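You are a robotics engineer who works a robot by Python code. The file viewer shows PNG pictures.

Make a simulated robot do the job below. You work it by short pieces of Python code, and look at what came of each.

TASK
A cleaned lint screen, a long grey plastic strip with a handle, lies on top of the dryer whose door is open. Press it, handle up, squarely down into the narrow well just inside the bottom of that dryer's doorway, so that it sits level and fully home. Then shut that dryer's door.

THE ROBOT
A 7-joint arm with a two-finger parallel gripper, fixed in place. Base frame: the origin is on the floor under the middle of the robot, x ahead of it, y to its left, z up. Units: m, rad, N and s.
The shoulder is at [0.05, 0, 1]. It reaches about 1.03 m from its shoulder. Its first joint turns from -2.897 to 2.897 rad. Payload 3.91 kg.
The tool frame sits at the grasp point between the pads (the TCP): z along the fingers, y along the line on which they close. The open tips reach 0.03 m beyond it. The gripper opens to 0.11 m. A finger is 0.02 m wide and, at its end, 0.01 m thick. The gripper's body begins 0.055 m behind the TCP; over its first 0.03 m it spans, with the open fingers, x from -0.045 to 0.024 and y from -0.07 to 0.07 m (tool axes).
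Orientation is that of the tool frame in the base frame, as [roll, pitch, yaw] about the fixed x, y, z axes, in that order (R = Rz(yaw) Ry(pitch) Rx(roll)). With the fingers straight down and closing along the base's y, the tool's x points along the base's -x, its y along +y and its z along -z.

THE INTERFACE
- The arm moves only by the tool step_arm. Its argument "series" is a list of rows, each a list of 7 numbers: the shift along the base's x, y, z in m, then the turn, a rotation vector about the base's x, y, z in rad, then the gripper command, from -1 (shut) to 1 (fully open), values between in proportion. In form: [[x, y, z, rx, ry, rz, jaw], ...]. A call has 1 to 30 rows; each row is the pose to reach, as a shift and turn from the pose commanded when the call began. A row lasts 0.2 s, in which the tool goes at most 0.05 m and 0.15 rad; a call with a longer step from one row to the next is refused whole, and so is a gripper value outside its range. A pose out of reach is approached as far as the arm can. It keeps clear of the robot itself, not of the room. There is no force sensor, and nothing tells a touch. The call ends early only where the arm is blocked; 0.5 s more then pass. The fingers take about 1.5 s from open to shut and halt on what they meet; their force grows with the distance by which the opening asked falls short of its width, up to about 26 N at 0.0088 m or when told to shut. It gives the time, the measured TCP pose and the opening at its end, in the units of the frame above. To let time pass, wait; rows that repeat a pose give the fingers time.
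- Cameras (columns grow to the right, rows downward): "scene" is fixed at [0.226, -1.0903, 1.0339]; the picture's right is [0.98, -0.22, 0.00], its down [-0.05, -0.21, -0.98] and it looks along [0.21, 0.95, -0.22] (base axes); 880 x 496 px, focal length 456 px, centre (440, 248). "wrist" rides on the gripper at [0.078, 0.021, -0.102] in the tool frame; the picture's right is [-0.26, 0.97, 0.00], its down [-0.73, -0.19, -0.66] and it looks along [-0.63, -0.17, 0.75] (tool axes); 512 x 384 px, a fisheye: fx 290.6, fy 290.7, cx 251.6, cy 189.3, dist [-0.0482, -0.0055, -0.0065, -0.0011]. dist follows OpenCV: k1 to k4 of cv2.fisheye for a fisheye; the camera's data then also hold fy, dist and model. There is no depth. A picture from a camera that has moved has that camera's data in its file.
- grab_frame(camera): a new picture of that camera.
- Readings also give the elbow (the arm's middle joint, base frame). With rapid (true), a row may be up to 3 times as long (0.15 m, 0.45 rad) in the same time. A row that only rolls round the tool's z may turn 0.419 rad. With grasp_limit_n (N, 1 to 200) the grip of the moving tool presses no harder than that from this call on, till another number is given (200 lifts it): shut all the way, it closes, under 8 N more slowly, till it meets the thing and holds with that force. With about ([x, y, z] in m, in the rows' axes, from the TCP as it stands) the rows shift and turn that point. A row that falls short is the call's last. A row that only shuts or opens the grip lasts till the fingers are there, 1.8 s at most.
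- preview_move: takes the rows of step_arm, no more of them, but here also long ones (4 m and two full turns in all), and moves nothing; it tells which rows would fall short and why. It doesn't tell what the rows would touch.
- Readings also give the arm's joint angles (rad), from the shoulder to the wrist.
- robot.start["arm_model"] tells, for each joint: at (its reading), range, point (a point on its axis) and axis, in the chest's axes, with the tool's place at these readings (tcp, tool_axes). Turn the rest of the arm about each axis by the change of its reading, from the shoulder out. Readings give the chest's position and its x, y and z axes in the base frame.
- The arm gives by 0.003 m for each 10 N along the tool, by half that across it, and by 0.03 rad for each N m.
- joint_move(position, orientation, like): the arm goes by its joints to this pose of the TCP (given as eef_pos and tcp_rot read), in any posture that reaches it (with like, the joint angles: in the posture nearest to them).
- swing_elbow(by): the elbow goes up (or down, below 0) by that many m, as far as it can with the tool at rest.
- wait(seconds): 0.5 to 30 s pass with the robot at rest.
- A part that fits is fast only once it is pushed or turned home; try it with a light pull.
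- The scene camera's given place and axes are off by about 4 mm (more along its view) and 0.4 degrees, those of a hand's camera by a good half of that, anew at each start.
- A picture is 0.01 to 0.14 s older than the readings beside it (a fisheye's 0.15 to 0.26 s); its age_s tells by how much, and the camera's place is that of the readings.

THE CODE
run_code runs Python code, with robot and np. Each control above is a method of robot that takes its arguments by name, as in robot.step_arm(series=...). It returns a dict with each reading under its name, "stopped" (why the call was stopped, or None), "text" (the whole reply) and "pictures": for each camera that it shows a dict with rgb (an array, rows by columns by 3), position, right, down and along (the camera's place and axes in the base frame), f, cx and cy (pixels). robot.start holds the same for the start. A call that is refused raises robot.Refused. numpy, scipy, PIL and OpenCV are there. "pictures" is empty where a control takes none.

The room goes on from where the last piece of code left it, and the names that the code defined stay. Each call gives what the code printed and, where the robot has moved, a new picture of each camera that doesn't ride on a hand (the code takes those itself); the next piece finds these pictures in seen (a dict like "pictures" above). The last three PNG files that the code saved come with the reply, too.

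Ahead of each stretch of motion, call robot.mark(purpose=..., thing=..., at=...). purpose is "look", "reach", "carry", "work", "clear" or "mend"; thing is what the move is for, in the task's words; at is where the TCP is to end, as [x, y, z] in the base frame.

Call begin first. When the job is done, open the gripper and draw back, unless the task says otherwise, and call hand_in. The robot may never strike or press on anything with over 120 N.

Request:
begin()

```text
The code runs in /workdir/runs/start0.
clock: 0.0
eef_pos: [0.5053, -0.3012, 1.1923]
tcp_rot: [-3.142, 0.0, -3.142]
gripper_width: 0.1101
joint angles: [0.576, 0.255, -0.012, 1.414, 0.002, 1.473, -0.588]
elbow: [0.1725, -0.0775, 1.3983]
chest position: [-0.0003, 0.0, 1.001]
chest axes: [[1.0, 0.0004, -0.0001], [-0.0004, 1.0, 0.0], [0.0001, 0.0, 1.0]]
at 0 s; pictures: scene
```

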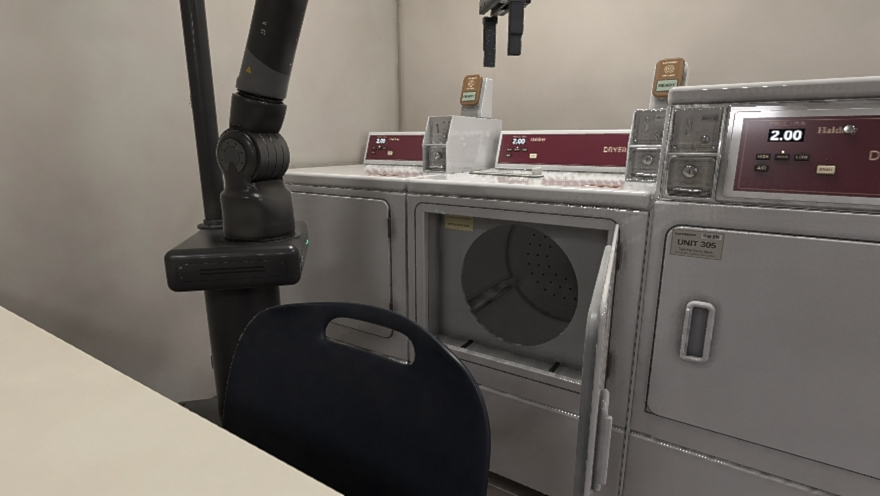

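```python
import numpy as np, cv2
from PIL import Image
print(robot.start.keys())
print(robot.start['text'] if 'text' in robot.start else '')
print(robot.start['arm_model'])
s=robot.start['pictures']['scene']
print({k:v for k,v in s.items() if k!='rgb'})
w=robot.grab_frame(camera='wrist')
print(w['text'])
wp=w['pictures']['wrist']
print({k:v for k,v in wp.items() if k!='rgb'})
Image.fromarray(wp['rgb']).resize((1024,768),Image.LANCZOS).save('w0.png')
im=Image.fromarray(s['rgb'])
im.crop((400,120,680,260)).resize((1400,700),Image.LANCZOS).save('s_top.png')
im.crop((400,190,680,496)).resize((1120,1224),Image.LANCZOS).save('s_door.png')
```

```text
dict_keys(['stopped', 'text', 'clock', 'eef_pos', 'tcp_rot', 'gripper_width', 'joint angles', 'elbow', 'chest position', 'chest axes', 'pictures', 'arm_model'])
clock: 0.0
eef_pos: [0.5053, -0.3012, 1.1923]
tcp_rot: [-3.142, 0.0, -3.142]
gripper_width: 0.1101
joint angles: [0.576, 0.255, -0.012, 1.414, 0.002, 1.473, -0.588]
elbow: [0.1725, -0.0775, 1.3983]
chest position: [-0.0003, 0.0, 1.001]
chest axes: [[1.0, 0.0004, -0.0001], [-0.0004, 1.0, 0.0], [0.0001, 0.0, 1.0]]
{'at': [0.57631, 0.25412, -0.01274, 1.41319, 0.00244, 1.47288, -0.58887], 'range': [[-2.86234, 2.86234], [-1.46608, 2.05949], [-2.56563, 2.56563], [0.03491, 2.56563], [-2.86234, 2.86234], [-2.00713, 2.00713], [-3.00197, 3.00197]], 'point': [[0.05, 0.0, -0.1798], [0.0499, 0.0, 0.0002], [0.0765, -0.0172, 0.1222], [0.1703, -0.0788, 0.3968], [0.2795, -0.1516, 0.4239], [0.5046, -0.302, 0.3978], [0.5046, -0.3021, 0.3278]], 'axis': [[0.0001, 0.0, -1.0], [0.5449, 0.8385, 0.0], [0.2107, -0.137, 0.9679], [0.5553, 0.8316, -0.0032], [0.8276, -0.553, -0.0962], [0.5555, 0.8315, -0.0007], [0.0009, -0.0015, -1.0]], 'slides': [False, False, False, False, False, False, False], 'tcp':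 [0.5048, -0.3023, 0.1928], 'tool_axes': [[-1.0, 0.0002, -0.0009], [0.0002, 1.0, -0.0015], [0.0009, -0.0015, -1.0]]}
{'position': array([ 0.226 , -1.0903,  1.0339]), 'right': array([ 0.9755, -0.2199,  0.    ]), 'down': array([-0.0484, -0.2147, -0.9755]), 'along': array([ 0.2145,  0.9516, -0.22  ]), 'f': 456.1, 'cx': 440.0, 'cy': 248.0, 'age_s': 0.104}
taken
{'position': array([ 0.4272, -0.2837,  1.2931]), 'right': array([ 2.552e-01,  9.669e-01, -1.000e-04]), 'down': array([ 0.7289, -0.1924,  0.657 ]), 'along': array([ 0.6353, -0.1676, -0.7539]), 'f': 290.6, 'cx': 251.6, 'cy': 189.3, 'fy': 290.7, 'dist': array([-0.0482, -0.0055, -0.0065, -0.0011]), 'model': 'fisheye', 'age_s': 0.235}
at 0 s; pictures: w0.png, s_top.png, s_door.png
```

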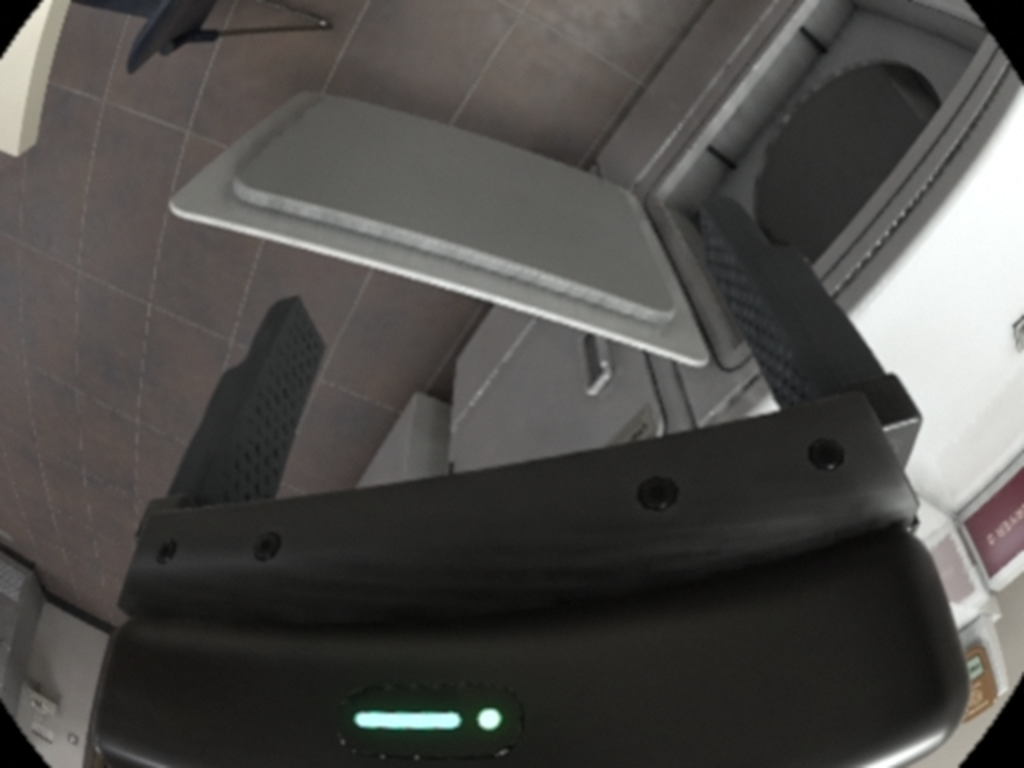

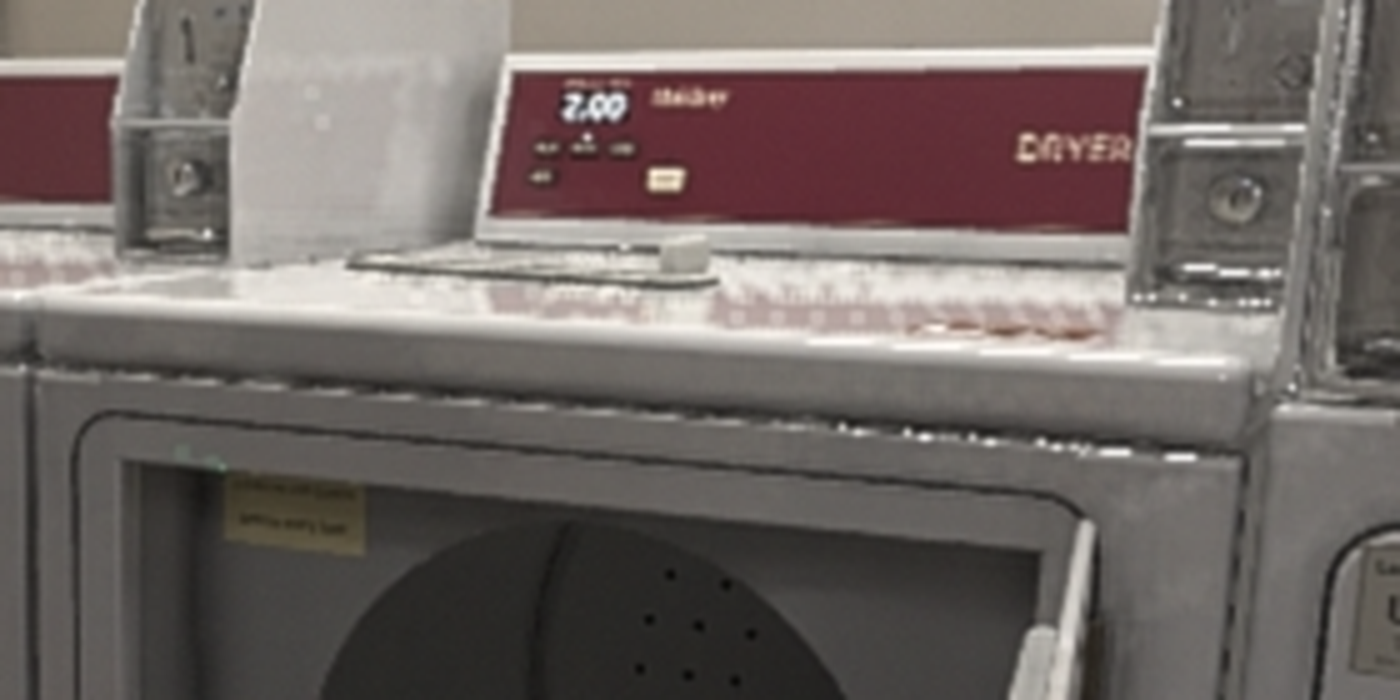

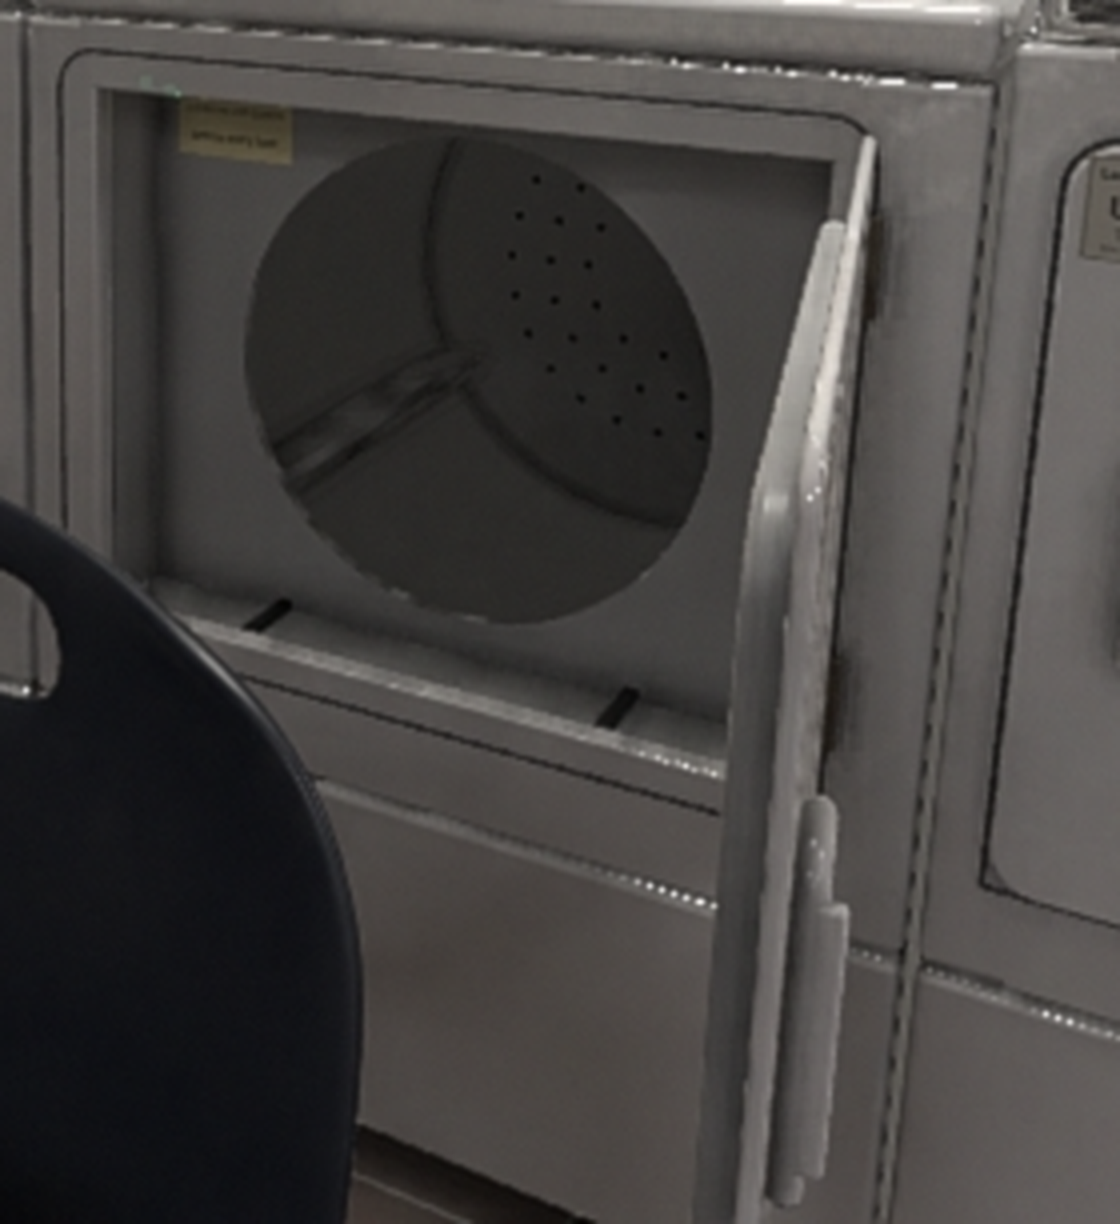

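```python
from scipy.spatial.transform import Rotation as Rot
np.set_printoptions(precision=4,suppress=True)
def ray(c,u,v):
    if c.get('model')=='fisheye':
        K=np.array([[c['f'],0,c['cx']],[0,c['fy'],c['cy']],[0,0,1.]])
        x=(u-c['cx'])/c['f']; y=(v-c['cy'])/c['fy']
        td=np.hypot(x,y); k=c['dist']; t=td
        for i in range(30):
            f=t*(1+k[0]*t**2+k[1]*t**4+k[2]*t**6+k[3]*t**8)-td
            df=1+3*k[0]*t**2+5*k[1]*t**4+7*k[2]*t**6+9*k[3]*t**8
            t-=f/df
        d=np.array([np.sin(t)*x/td,np.sin(t)*y/td,np.cos(t)])
    else:
        d=np.array([(u-c['cx'])/c['f'],(v-c['cy'])/c['f'],1.])
    D=d[0]*c['right']+d[1]*c['down']+d[2]*c['along']
    return np.array(c['position']),D/np.linalg.norm(D)
def proj(c,P):
    P=np.atleast_2d(P)-c['position']
    x=P@c['right'];y=P@c['down'];z=P@c['along']
    if c.get('model')=='fisheye':
        r=np.hypot(x,y);t=np.arctan2(r,z);k=c['dist']
        td=t*(1+k[0]*t**2+k[1]*t**4+k[2]*t**6+k[3]*t**8)
        return np.stack([c['cx']+c['f']*td*x/r,c['cy']+c['fy']*td*y/r],1)
    return np.stack([c['cx']+c['f']*x/z,c['cy']+c['f']*y/z],1)
def tri(*obs):
    A=np.zeros((3,3));b=np.zeros(3);rs=[]
    for c,u,v in obs:
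        o,d=ray(c,u,v);M=np.eye(3)-np.outer(d,d);A+=M;b+=M@o;rs.append((o,M))
    p=np.linalg.solve(A,b)
    return p,[round(float(np.linalg.norm(M@(p-o))),4) for o,M in rs]
def onz(c,u,v,z):
    o,d=ray(c,u,v);return o+d*(z-o[2])/d[2]
def onplane(c,u,v,p0,n):
    o,d=ray(c,u,v);return o+d*((np.array(p0)-o)@n)/(d@n)
def crop(c,box,scale,name,gamma=1.0,grid=0,pts=None):
    a=c['rgb']
    if gamma!=1: a=(255*(a/255.)**gamma).astype(np.uint8)
    x0,y0,x1,y1=box
    im=np.array(Image.fromarray(a).crop(box).resize(((x1-x0)*scale,(y1-y0)*scale),Image.BICUBIC))
    if grid:
        for x in range((x0//grid+1)*grid,x1,grid):
            X=int((x-x0+.5)*scale);cv2.line(im,(X,0),(X,10),(255,255,0),1);cv2.putText(im,str(x),(X-12,22),0,.4,(255,255,0),1)
        for y in range((y0//grid+1)*grid,y1,grid):
            Y=int((y-y0+.5)*scale);cv2.line(im,(0,Y),(10,Y),(255,255,0),1);cv2.putText(im,str(y),(12,Y+4),0,.4,(255,255,0),1)
    if pts is not None:
        for p in proj(c,np.array(pts)):
            cv2.circle(im,(int((p[0]-x0+.5)*scale),int((p[1]-y0+.5)*scale)),2,(255,0,0),-1)
    Image.fromarray(im).save(name)
S0=s;W0=wp
def sd(x,y): return (S0,x/4+400-.5,y/4+190-.5)
def w2(x,y,c=None): return (c or W0,x/2-.5,y/2-.5)
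print('markL',tri(sd(266,617),w2(815,40)))
print('markR',tri(sd(620,708),w2(722,157)))
print('markL back',tri(sd(288,603),w2(828,50)))
print('markR back',tri(sd(634,692),w2(735,166)))
print('markL front',tri(sd(247,630),w2(801,29)))
print('markR front',tri(sd(603,727),w2(709,148)))
print('door hinge top',tri(sd(868,138),w2(703,362)))
print('door free top',tri(sd(815,470),w2(175,207)))
crop(S0,(450,150,570,190),12,'a.png',grid=10)
crop(S0,(420,320,600,400),8,'b.png',gamma=.7,grid=10)
crop(W0,(300,0,512,200),6,'c.png',gamma=.7,grid=10)
```

```text
markL (array([0.5932, 0.1817, 0.4297]), [0.0026, 0.0026])
markR (array([ 0.7909, -0.0146,  0.4275]), [0.0064, 0.0064])
markL back (array([0.6146, 0.2054, 0.4289]), [0.0059, 0.0059])
markR back (array([0.8118, 0.0073, 0.4263]), [0.0073, 0.0073])
markL front (array([0.5719, 0.1559, 0.4327]), [0.0014, 0.0014])
markR front (array([ 0.7703, -0.0347,  0.4261]), [0.0045, 0.0045])
door hinge top (array([ 0.8343, -0.181 ,  0.8554]), [0.0077, 0.0077])
door free top (array([ 0.5239, -0.6307,  0.8441]), [0.005, 0.005])
at 0 s; pictures: a.png, b.png, c.png
```

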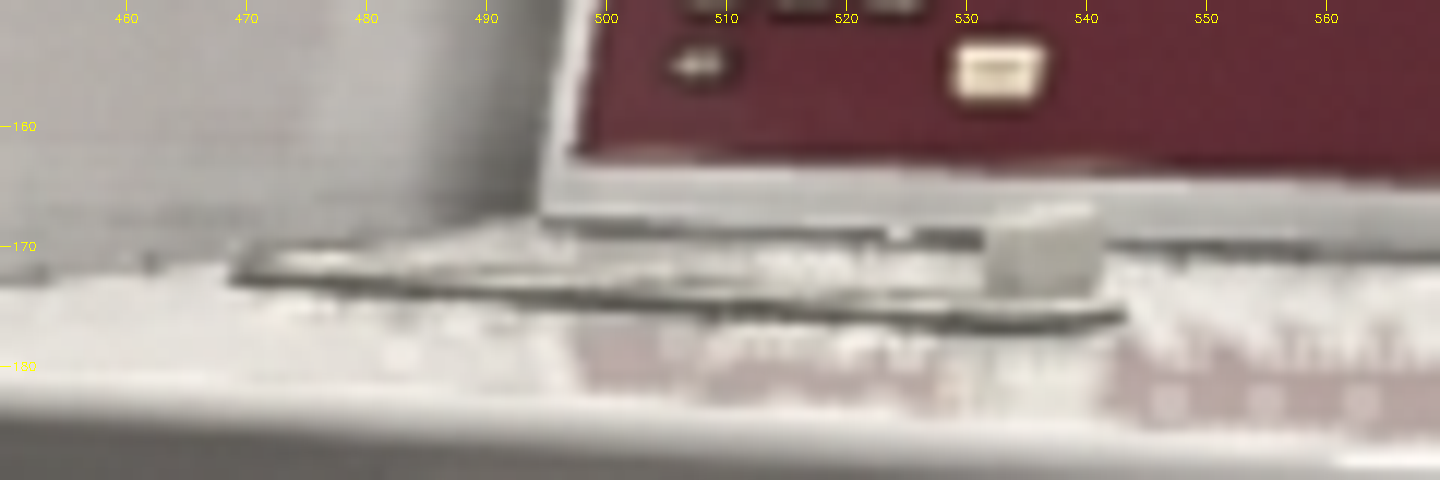

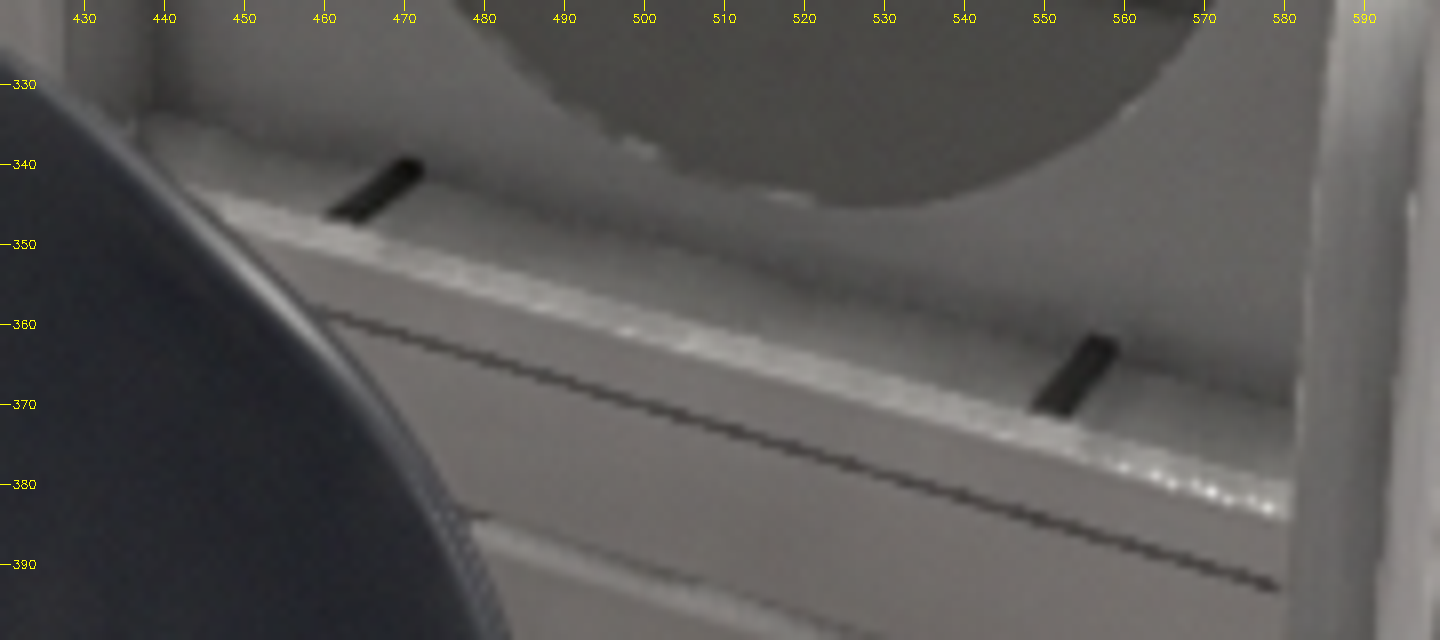

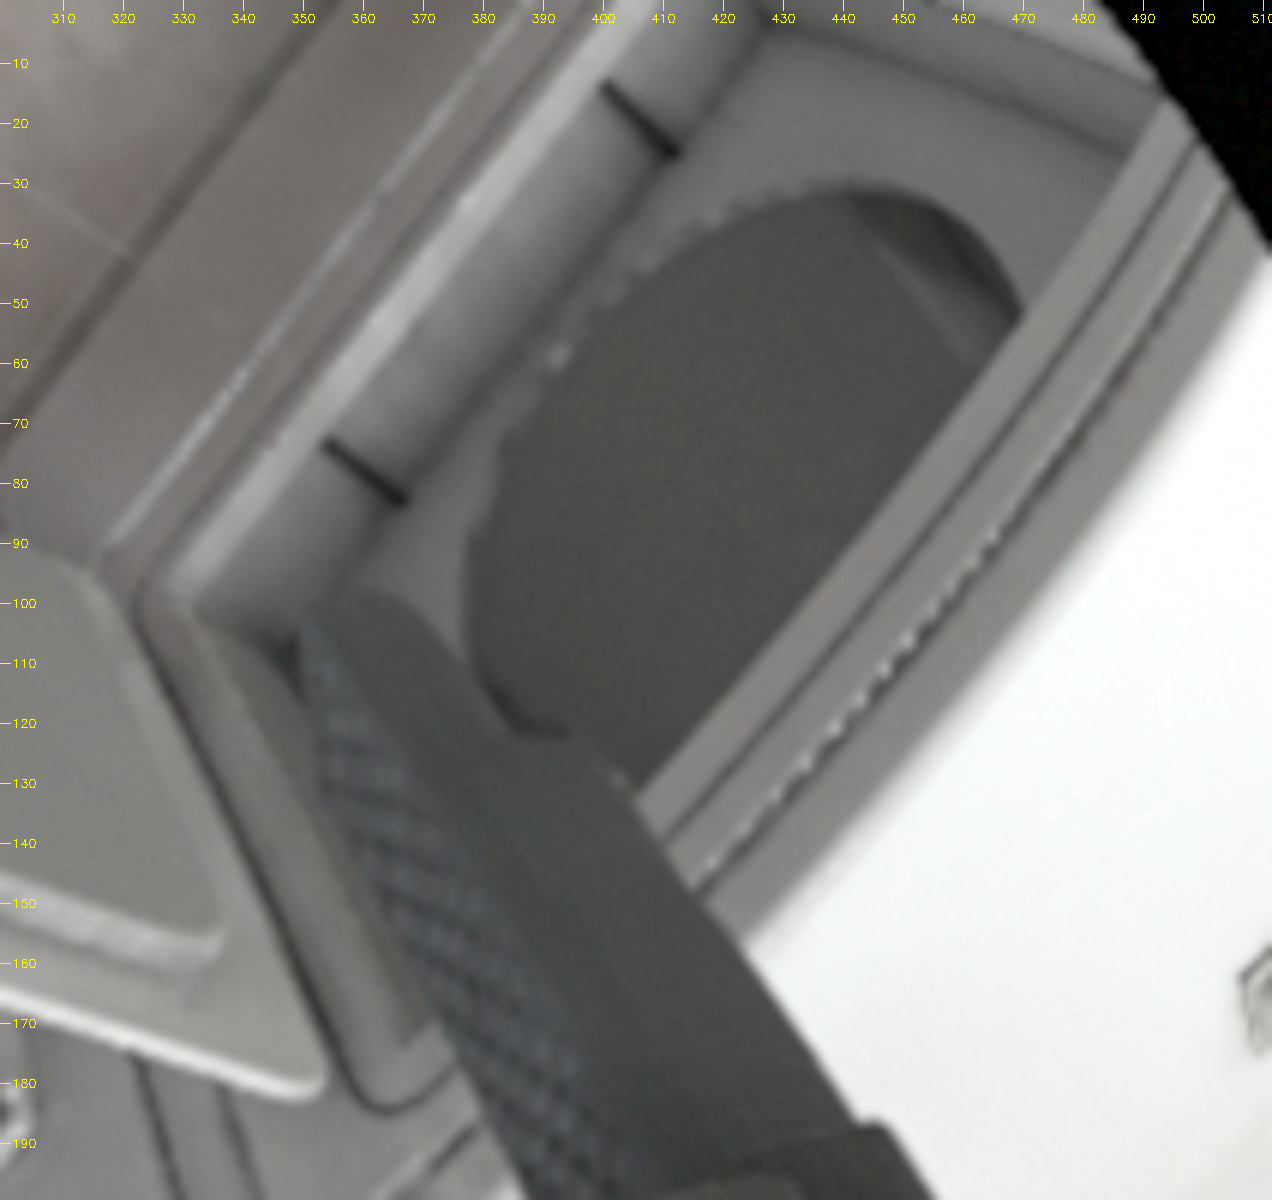

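```python
A=np.array([1,-1,0])/2**.5; N=np.array([1,1,0])/2**.5; Z=np.array([0,0,1.])
def D(p): p=np.array(p); return np.array([p@A,p@N,p[2]])
def B(a,n,z): return a*A+n*N+z*Z
for nn in (0.47,0.48,0.49):
    print('n',nn)
    for name,(x,y) in dict(openTL=(98,88),openTR=(833,160),sill=(720,778),sill2=(200,630),topedgeR=(995,10),seam=(990,85),seamL=(30,18)).items():
        print('  ',name,D(onplane(*sd(x,y),N*nn,N)))
    print('  w openTR',D(onplane(W0,371,170,N*nn,N)),'w TL',D(onplane(W0,493,16,N*nn,N)), 'w BR',D(onplane(W0,327,98,N*nn,N)),'w top',D(onplane(W0,424,155,N*nn,N)),D(onplane(W0,510,42,N*nn,N)))
for z in (0.91,0.92,0.93):
    print(z,[D(onz(S0,u,v,z)) for u,v in [(468.7,173),(534,177),(543,176),(495,168),(446,173)]], D(onz(W0,506,163,z)))
p,e=tri((S0,534,176.5),(W0,506.5,163));print(D(p),e)
crop(W0,(452,120,512,220),10,'c.png',grid=10)
```

```text
n 0.47
   openTL [0.1927 0.47   0.8469]
   openTR [0.7047 0.47   0.8443]
   sill [0.6669 0.47   0.4416]
   sill2 [0.2809 0.47   0.447 ]
   topedgeR [0.7825 0.47   0.9346]
   seam [0.7837 0.47   0.8937]
   seamL [0.1328 0.47   0.8941]
  w openTR [0.664 0.47  0.862] w TL [0.2096 0.47   0.8619] w BR [0.6768 0.47   0.4825] w top [0.5561 0.47   0.939 ] [0.2568 0.47   0.9406]
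n 0.48
   openTL [0.1859 0.48   0.8452]
   openTR [0.7026 0.48   0.8425]
   sill [0.6644 0.48   0.4361]
   sill2 [0.2748 0.48   0.4416]
   topedgeR [0.7811 0.48   0.9337]
   seam [0.7824 0.48   0.8924]
   seamL [0.1254 0.48   0.8928]
  w openTR [0.6683 0.48   0.8503] w TL [0.2017 0.48   0.8502] w BR [0.6815 0.48   0.4605] w top [0.5576 0.48   0.9294] [0.2501 0.48   0.931 ]
n 0.49
   openTL [0.179  0.49   0.8435]
   openTR [0.7005 0.49   0.8407]
   sill [0.662  0.49   0.4306]
   sill2 [0.2688 0.49   0.4361]
   topedgeR [0.7797 0.49   0.9328]
   seam [0.781  0.49   0.8911]
   seamL [0.1181 0.49   0.8915]
  w openTR [0.6727 0.49   0.8386] w TL [0.1937 0.49   0.8385] w BR [0.6863 0.49   0.4385] w top [0.559  0.49   0.9198] [0.2435 0.49   0.9214]
0.91 [array([-0.0825,  1.2367,  0.91  ]), array([0.2666, 1.1409, 0.91  ]), array([0.2759, 1.2182, 0.91  ]), array([-0.1839,  1.7241,  0.91  ]), array([-0.17  ,  1.1815,  0.91  ])] [0.4174 0.7475 0.91  ]
0.92 [array([-0.0007,  1.0876,  0.92  ]), array([0.3202, 0.9995, 0.92  ]), array([0.3287, 1.0706, 0.92  ]), array([-0.0939,  1.5356,  0.92  ]), array([-0.0812,  1.0368,  0.92  ])] [0.4196 0.7306 0.92  ]
0.93 [array([0.081 , 0.9385, 0.93  ]), array([0.3738, 0.8581, 0.93  ]), array([0.3816, 0.9229, 0.93  ]), array([-0.004 ,  1.3472,  0.93  ]), array([0.0077, 0.8921, 0.93  ])] [0.4219 0.7138 0.93  ]
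[0.4269 0.7041 0.9401] [0.0053, 0.0053]
at 0 s; pictures: c.png
```

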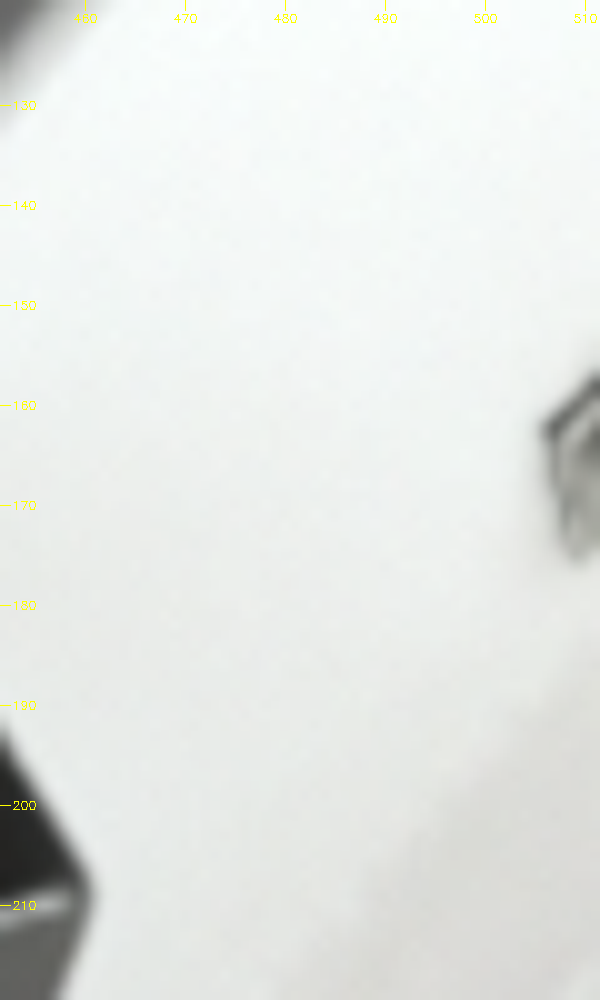

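```python
from scipy.spatial.transform import Slerp
def Rtool(tilt=0,yaw=0,roll=0):
    t=np.radians(tilt)
    z=np.sin(t)*N-np.cos(t)*Z; x=-np.cos(t)*N-np.sin(t)*Z; y=np.cross(z,x)
    R=Rot.from_matrix(np.stack([x,y,z],1))
    return Rot.from_rotvec(Z*np.radians(yaw))*Rot.from_rotvec(N*np.radians(roll))*R
cmd=dict(p=np.array(robot.start['eef_pos']),R=Rot.from_matrix(np.diag([-1,1,-1.])),j=1.0)
last={'r':robot.start}
def plan(wps,v=0.04,w=0.11,ease=True):
    # wps: list of (p,R,jaw); returns list of absolute poses along a polyline, eased at both ends
    P=[cmd['p']]+[np.array(x[0]) for x in wps];Rs=[cmd['R']]+[x[1] for x in wps];J=[cmd['j']]+[x[2] for x in wps]
    L=[max(np.linalg.norm(P[i+1]-P[i])/v,(Rs[i+1]*Rs[i].inv()).magnitude()/w,1e-3) for i in range(len(wps))]
    T=np.r_[0,np.cumsum(L)];n=int(np.ceil(T[-1]+(1.5 if ease else 0)))
    wt=np.ones(n)
    if ease and n>=4: wt[0]=.55;wt[-1]=.3;wt[-2]=.7
    s=np.cumsum(wt)/wt.sum()*T[-1];s[-1]=T[-1]
    sl=Slerp(T,Rot.concatenate(Rs))
    return [(np.array([np.interp(t,T,[p[k] for p in P]) for k in range(3)]),sl(min(t,T[-1])),float(np.interp(t,T,J))) for t in s]
def rows(poses):
    return [[*map(float,p-cmd['p']),*map(float,(R*cmd['R'].inv()).as_rotvec()),float(j)] for p,R,j in poses]
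def meas(r=None):
    r=r or last['r'];return np.array(r['eef_pos']),Rot.from_euler('xyz',r['tcp_rot'])
def run(poses,**kw):
    for i in range(0,len(poses),30):
        ch=poses[i:i+30]
        r=robot.step_arm(series=rows(ch),**kw);last['r']=r
        cmd.update(p=ch[-1][0].copy(),R=ch[-1][1],j=ch[-1][2])
        p,R=meas(r)
        print('t',r['clock'],'stopped',r['stopped'],'D',D(p),'err',D(p-cmd['p']),'rot err',D((R*cmd['R'].inv()).as_rotvec()),'w',r['gripper_width'],'q',r['joint angles'],'elbow',D(r['elbow']))
        if r['stopped']: print(r['text']);break
    return r
def wrist(name=None,gamma=1):
    c=robot.grab_frame(camera='wrist')['pictures']['wrist']
    if name: crop(c,(0,0,512,384),3,name,gamma=gamma,grid=20)
    return c
ps=plan([(B(0.46,0.40,1.13),Rtool(8),1)])
print(robot.preview_move(series=rows(ps))['text'])
robot.mark(purpose='reach',thing='lint screen',at=[float(x) for x in B(0.41,0.73,0.96)])
r=run(ps)
print(r['text'])
W1=wrist('w1.png')
```

```text
every row is in reach
t 2.4 stopped None D [0.46   0.4002 1.1313] err [-0.      0.0002  0.0013] rot err [-0.0016  0.0006 -0.0007] w 0.1101 q [0.312, 0.264, 0.243, 1.569, 0.045, 1.229, -0.881] elbow [0.1622 0.1129 1.395 ]
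clock: 2.4
eef_pos: [0.6082, -0.0423, 1.1313]
tcp_rot: [3.141, 0.138, -2.357]
gripper_width: 0.1101
joint angles: [0.312, 0.264, 0.243, 1.569, 0.045, 1.229, -0.881]
elbow: [0.1945, -0.0349, 1.395]
joints allow a turn about the tool's z of: [4.014, -2.269]
chest position: [-0.0003, 0.0, 1.001]
chest axes: [[1.0, 0.0004, -0.0001], [-0.0004, 1.0, 0.0], [0.0001, 0.0, 1.0]]
at 2 s; pictures: scene, w1.png
```

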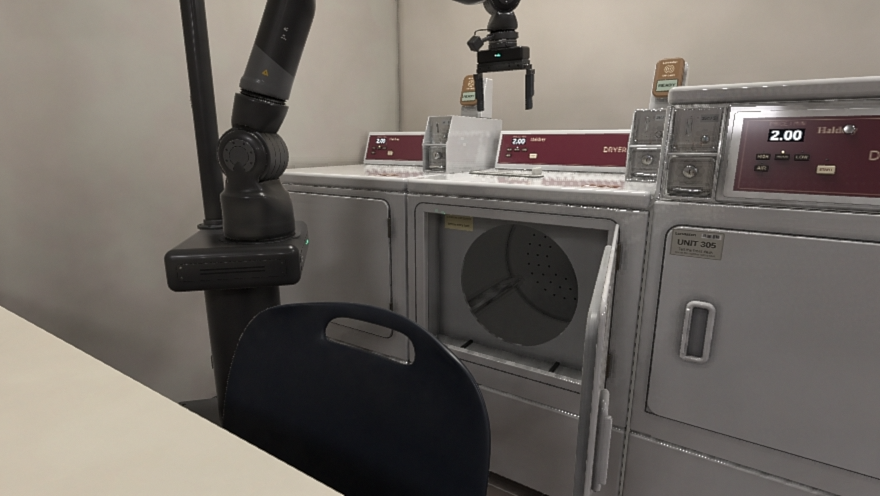

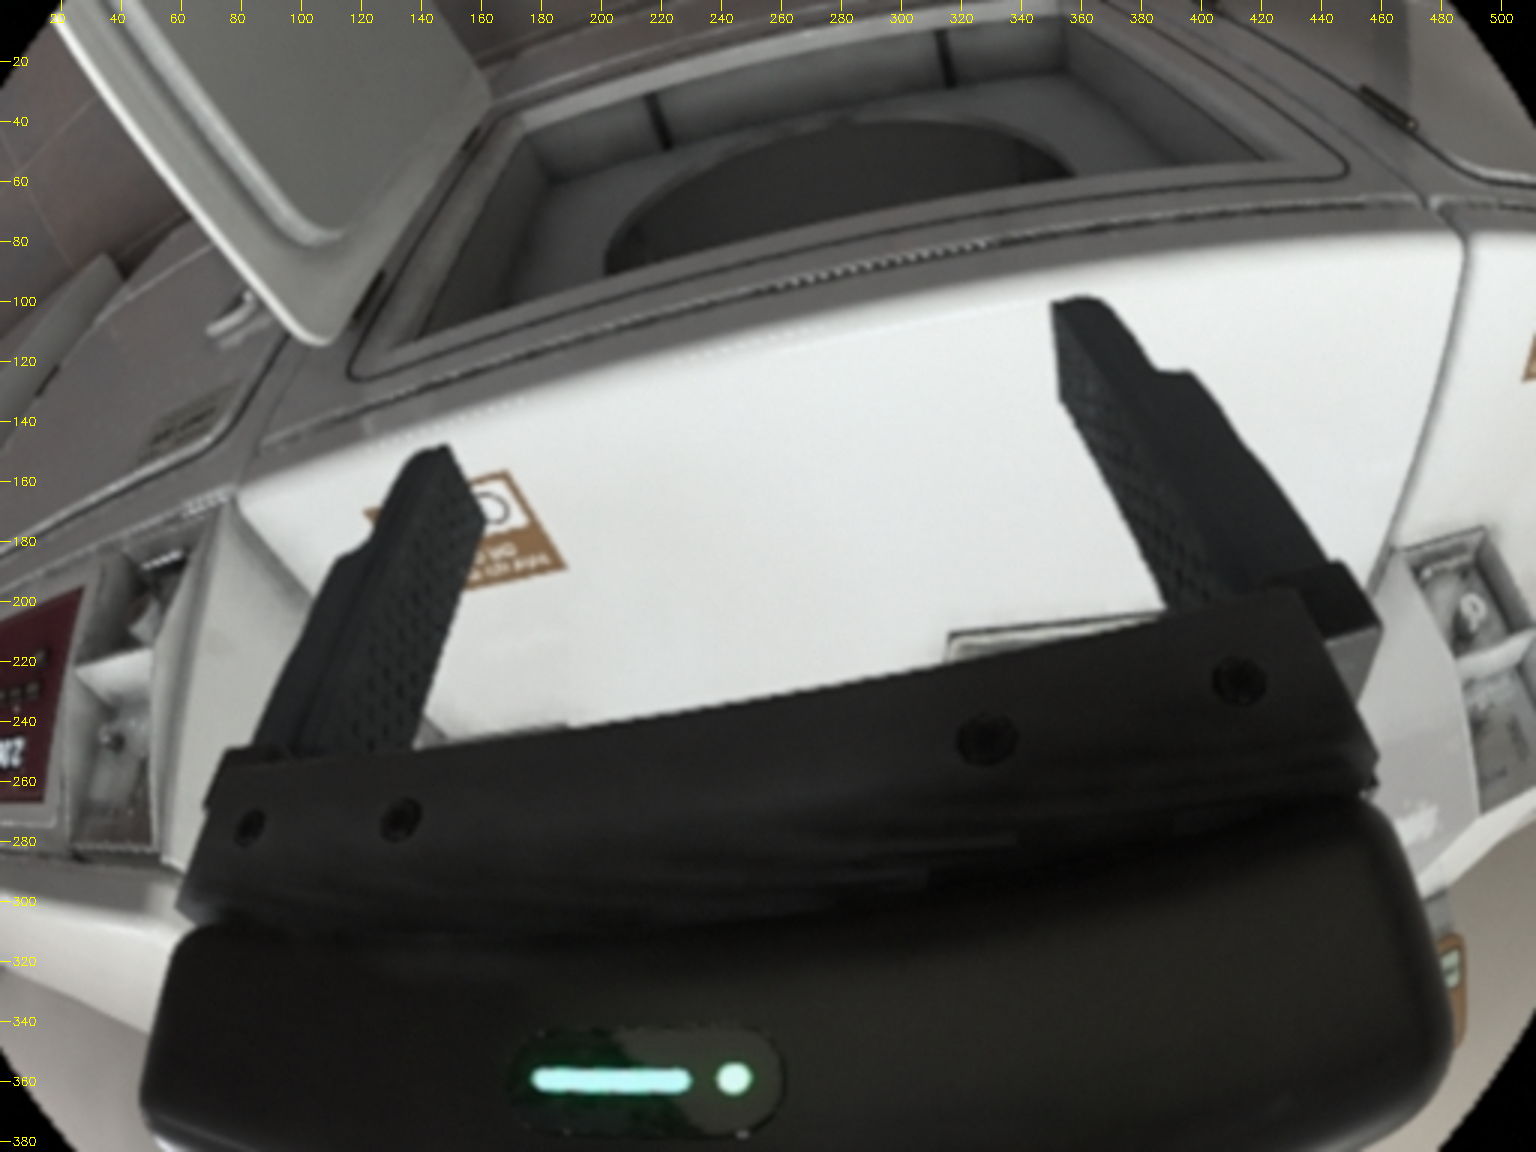

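```python
S1=seen['scene']
crop(W1,(160,0,380,80),7,'a.png',gamma=.6,grid=10)
crop(W1,(300,190,400,230),12,'b.png',grid=10)
crop(S1,(440,0,560,120),8,'c.png',gamma=.6,grid=10)
p,e=tri((W1,316,211),(W0,506,162.5));print(D(p),e)
p,e=tri((W1,316,211),(W0,506,162.5),(S0,534,176.5));print(D(p),e)
for z in (.925,.935,.945): print(D(onz(W1,316,211,z)),D(onz(W1,387,203,z)))
for nm,o in dict(Lf=[(W1,313,10),(W0,400.3,14),(S0,462.3,346.8)],Lb=[(W1,316.5,29),(W0,412.3,25.3),(S0,471,340)],Rf=[(W1,216.5,31.5),(W0,354,73),(S0,551,371)],Rb=[(W1,222.3,49.5),(W0,366.7,83),(S0,557.5,362.3)]).items():
    p,e=tri(*o);print(nm,D(p),e)
    p,e=tri(*o[:2]);print('   wrist only',D(p),e)
```

```text
[0.4221 0.7152 0.9295] [0.0016, 0.0016]
[0.426  0.7035 0.9393] [0.0021, 0.0049, 0.0066]
[0.423  0.7235 0.925 ] [0.2868 0.7457 0.925 ]
[0.4236 0.7095 0.935 ] [0.292  0.7309 0.935 ]
[0.4242 0.6955 0.945 ] [0.2972 0.7161 0.945 ]
Lf [0.2942 0.5182 0.4316] [0.0011, 0.0036, 0.0029]
   wrist only [0.2898 0.5231 0.4161] [0.0016, 0.0016]
Lb [0.2934 0.5777 0.431 ] [0.0027, 0.0045, 0.0019]
   wrist only [0.2877 0.5873 0.4078] [0.0029, 0.0029]
Rf [0.5686 0.5214 0.4253] [0.0014, 0.0061, 0.0069]
   wrist only [0.567  0.5243 0.4126] [0.0025, 0.0025]
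Rb [0.569  0.5801 0.4265] [0.0013, 0.0061, 0.0055]
   wrist only [0.5682 0.5848 0.4123] [0.0031, 0.0031]
at 2 s; pictures: a.png, b.png, c.png
```

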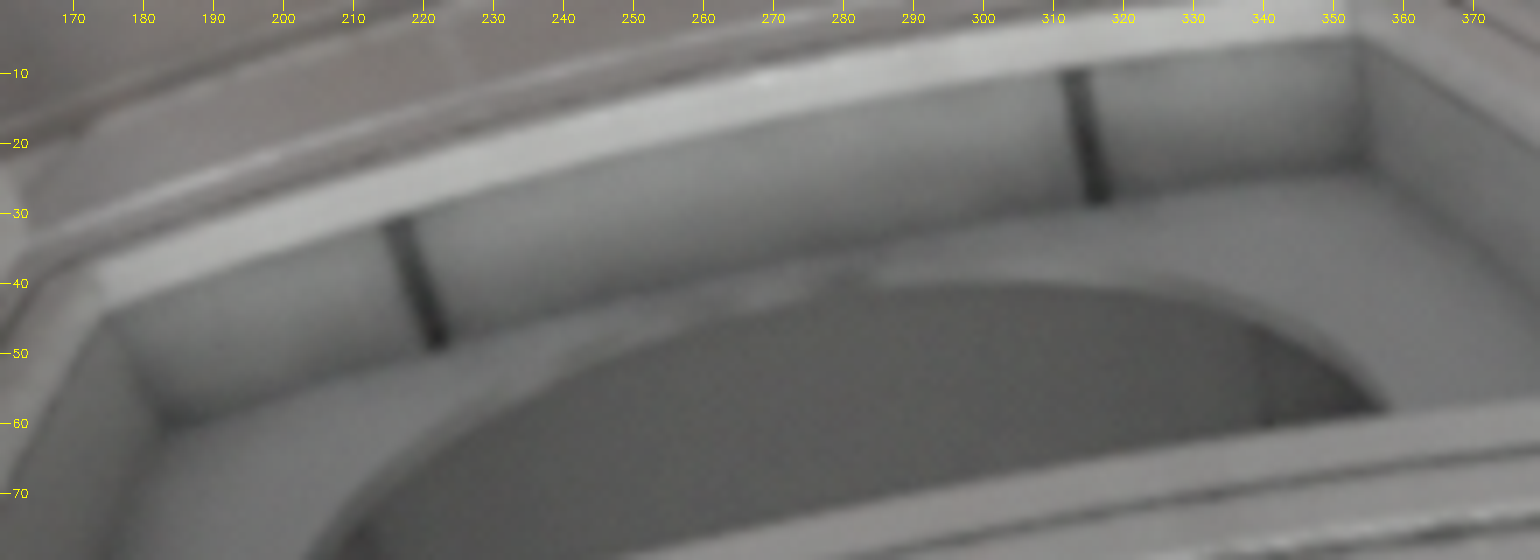

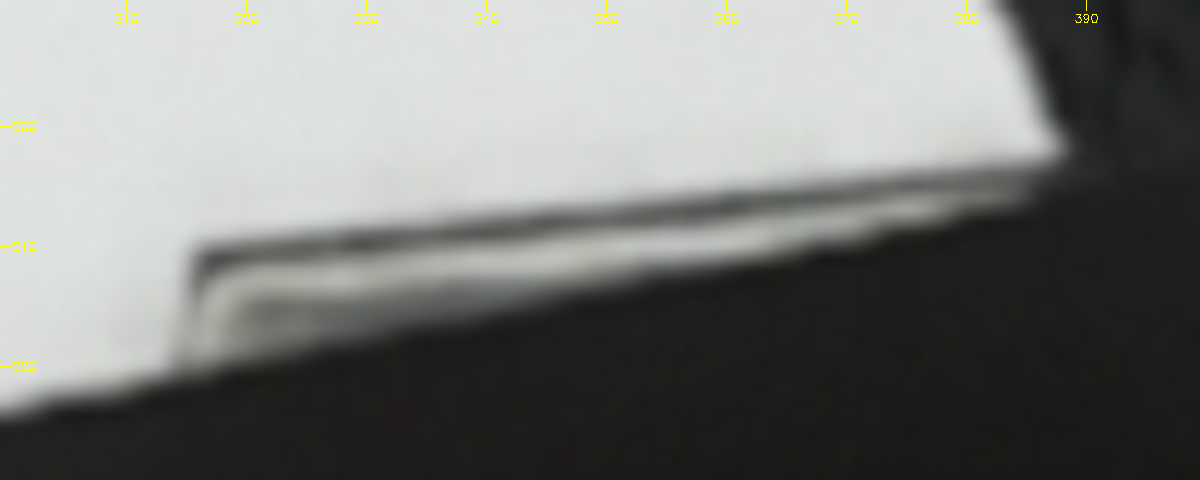

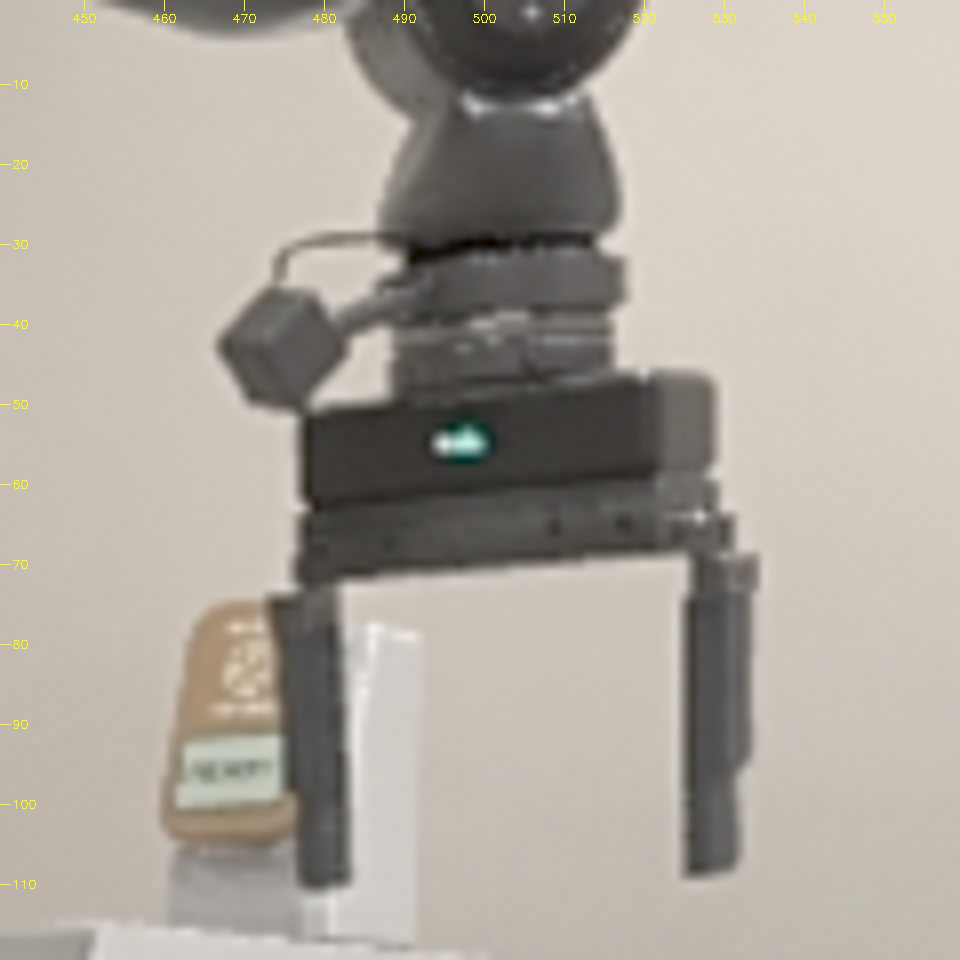

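```python
def camat(p,R,ref=W1,refpose=None):
    pm,Rm=refpose or POSE1
    T=R*Rm.inv();c=dict(ref)
    c['position']=p+T.apply(ref['position']-pm)
    for k in('right','down','along'):c[k]=T.apply(ref[k])
    return c
POSE1=meas()
print(POSE1[1].inv().apply(W1['position']-POSE1[0]))
u=np.array([.987,-.16]);vv=np.array([.16,.987]);c0=np.array([.423,.715])
cs=[B(*(c0+u*i+vv*j),.93) for i,j in[(0,0),(0,.06),(-.27,0),(-.27,.06)]]
for a,n,z,t in[(0.39,0.66,1.07,22),(0.40,0.68,1.08,22),(0.39,0.70,1.07,22),(0.38,0.68,1.07,22),(0.40,0.66,1.09,22)]:
    print(a,n,z,t,proj(camat(B(a,n,z),Rtool(t,-9)),cs).round().tolist())
```

```text
[ 0.0783  0.0188 -0.1013]
0.39 0.66 1.07 22 [[229.0, 81.0], [245.0, 121.0], [472.0, 52.0], [460.0, 87.0]]
0.4 0.68 1.08 22 [[229.0, 56.0], [245.0, 100.0], [474.0, 33.0], [464.0, 69.0]]
0.39 0.7 1.07 22 [[208.0, 51.0], [229.0, 98.0], [474.0, 25.0], [464.0, 64.0]]
0.38 0.68 1.07 22 [[209.0, 71.0], [228.0, 113.0], [467.0, 39.0], [457.0, 77.0]]
0.4 0.66 1.09 22 [[237.0, 65.0], [252.0, 105.0], [468.0, 40.0], [458.0, 75.0]]
at 2 s; pictures: none, as the robot has not moved
```

```python
r=run(plan([(B(0.40,0.665,1.07),Rtool(20,-9),0.2)]))
POSE2=meas()
W2=wrist('w2.png')
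```

```text
t 5.2 stopped None D [0.4002 0.6645 1.0692] err [ 0.0002 -0.0005 -0.0008] rot err [-0.0011 -0.0002  0.0001] w 0.0705 q [-0.063, 0.6, 0.26, 1.243, -0.024, 0.991, -0.363] elbow [0.2056 0.244  1.3229]
at 5 s; pictures: scene, w2.png
```

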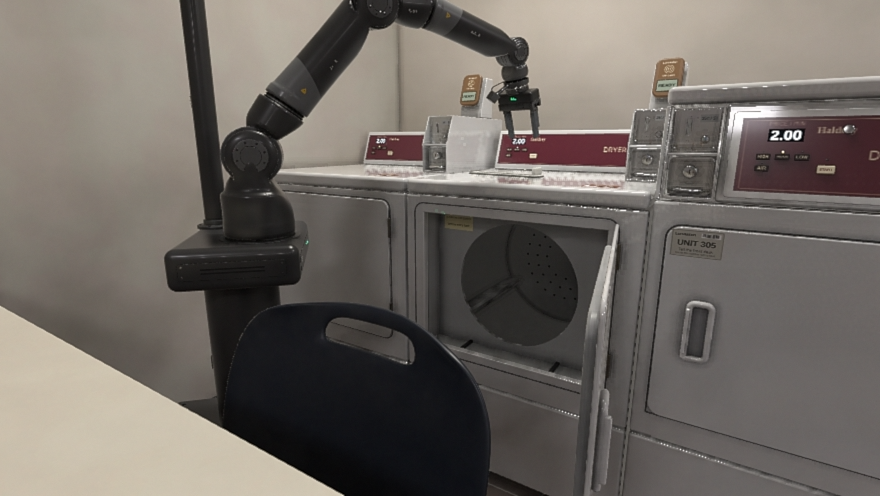

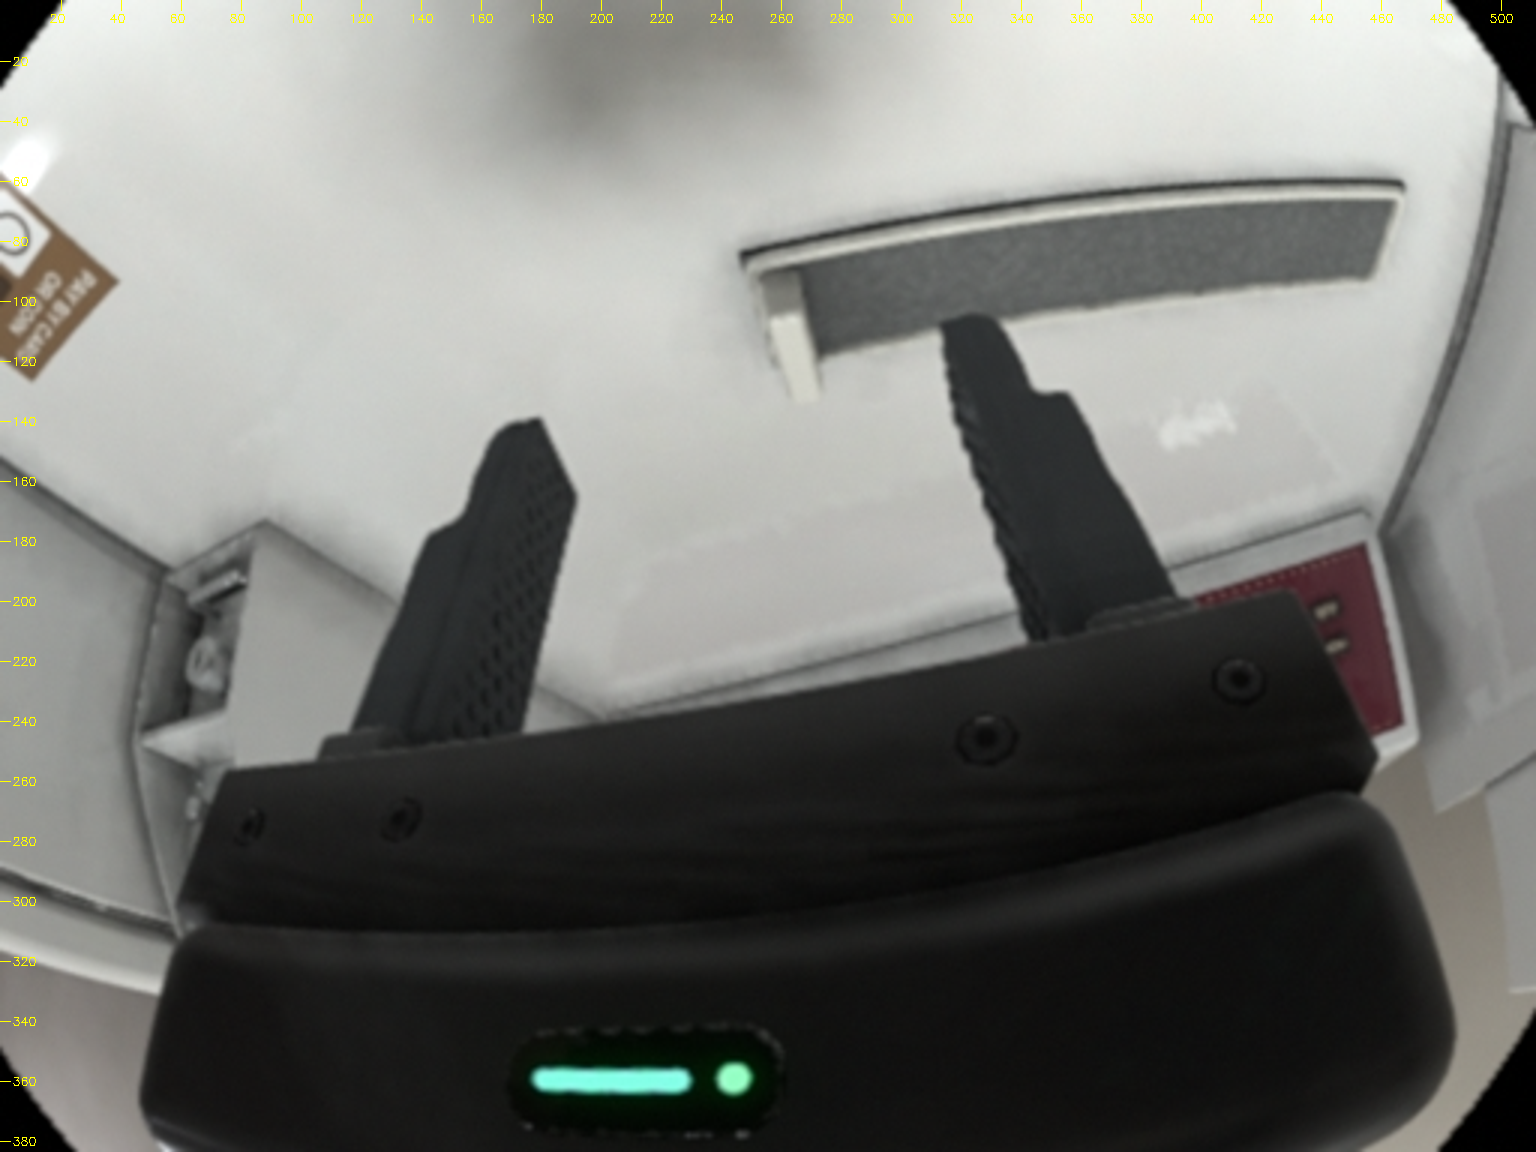

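```python
S2=seen['scene']
crop(W2,(230,70,300,145),14,'a.png',gamma=1.6,grid=5)
crop(W2,(420,45,490,110),14,'b.png',gamma=1.3,grid=5)
crop(S2,(460,120,560,190),12,'c.png',gamma=1.3,grid=5)
```

```text
at 5 s; pictures: a.png, b.png, c.png
```

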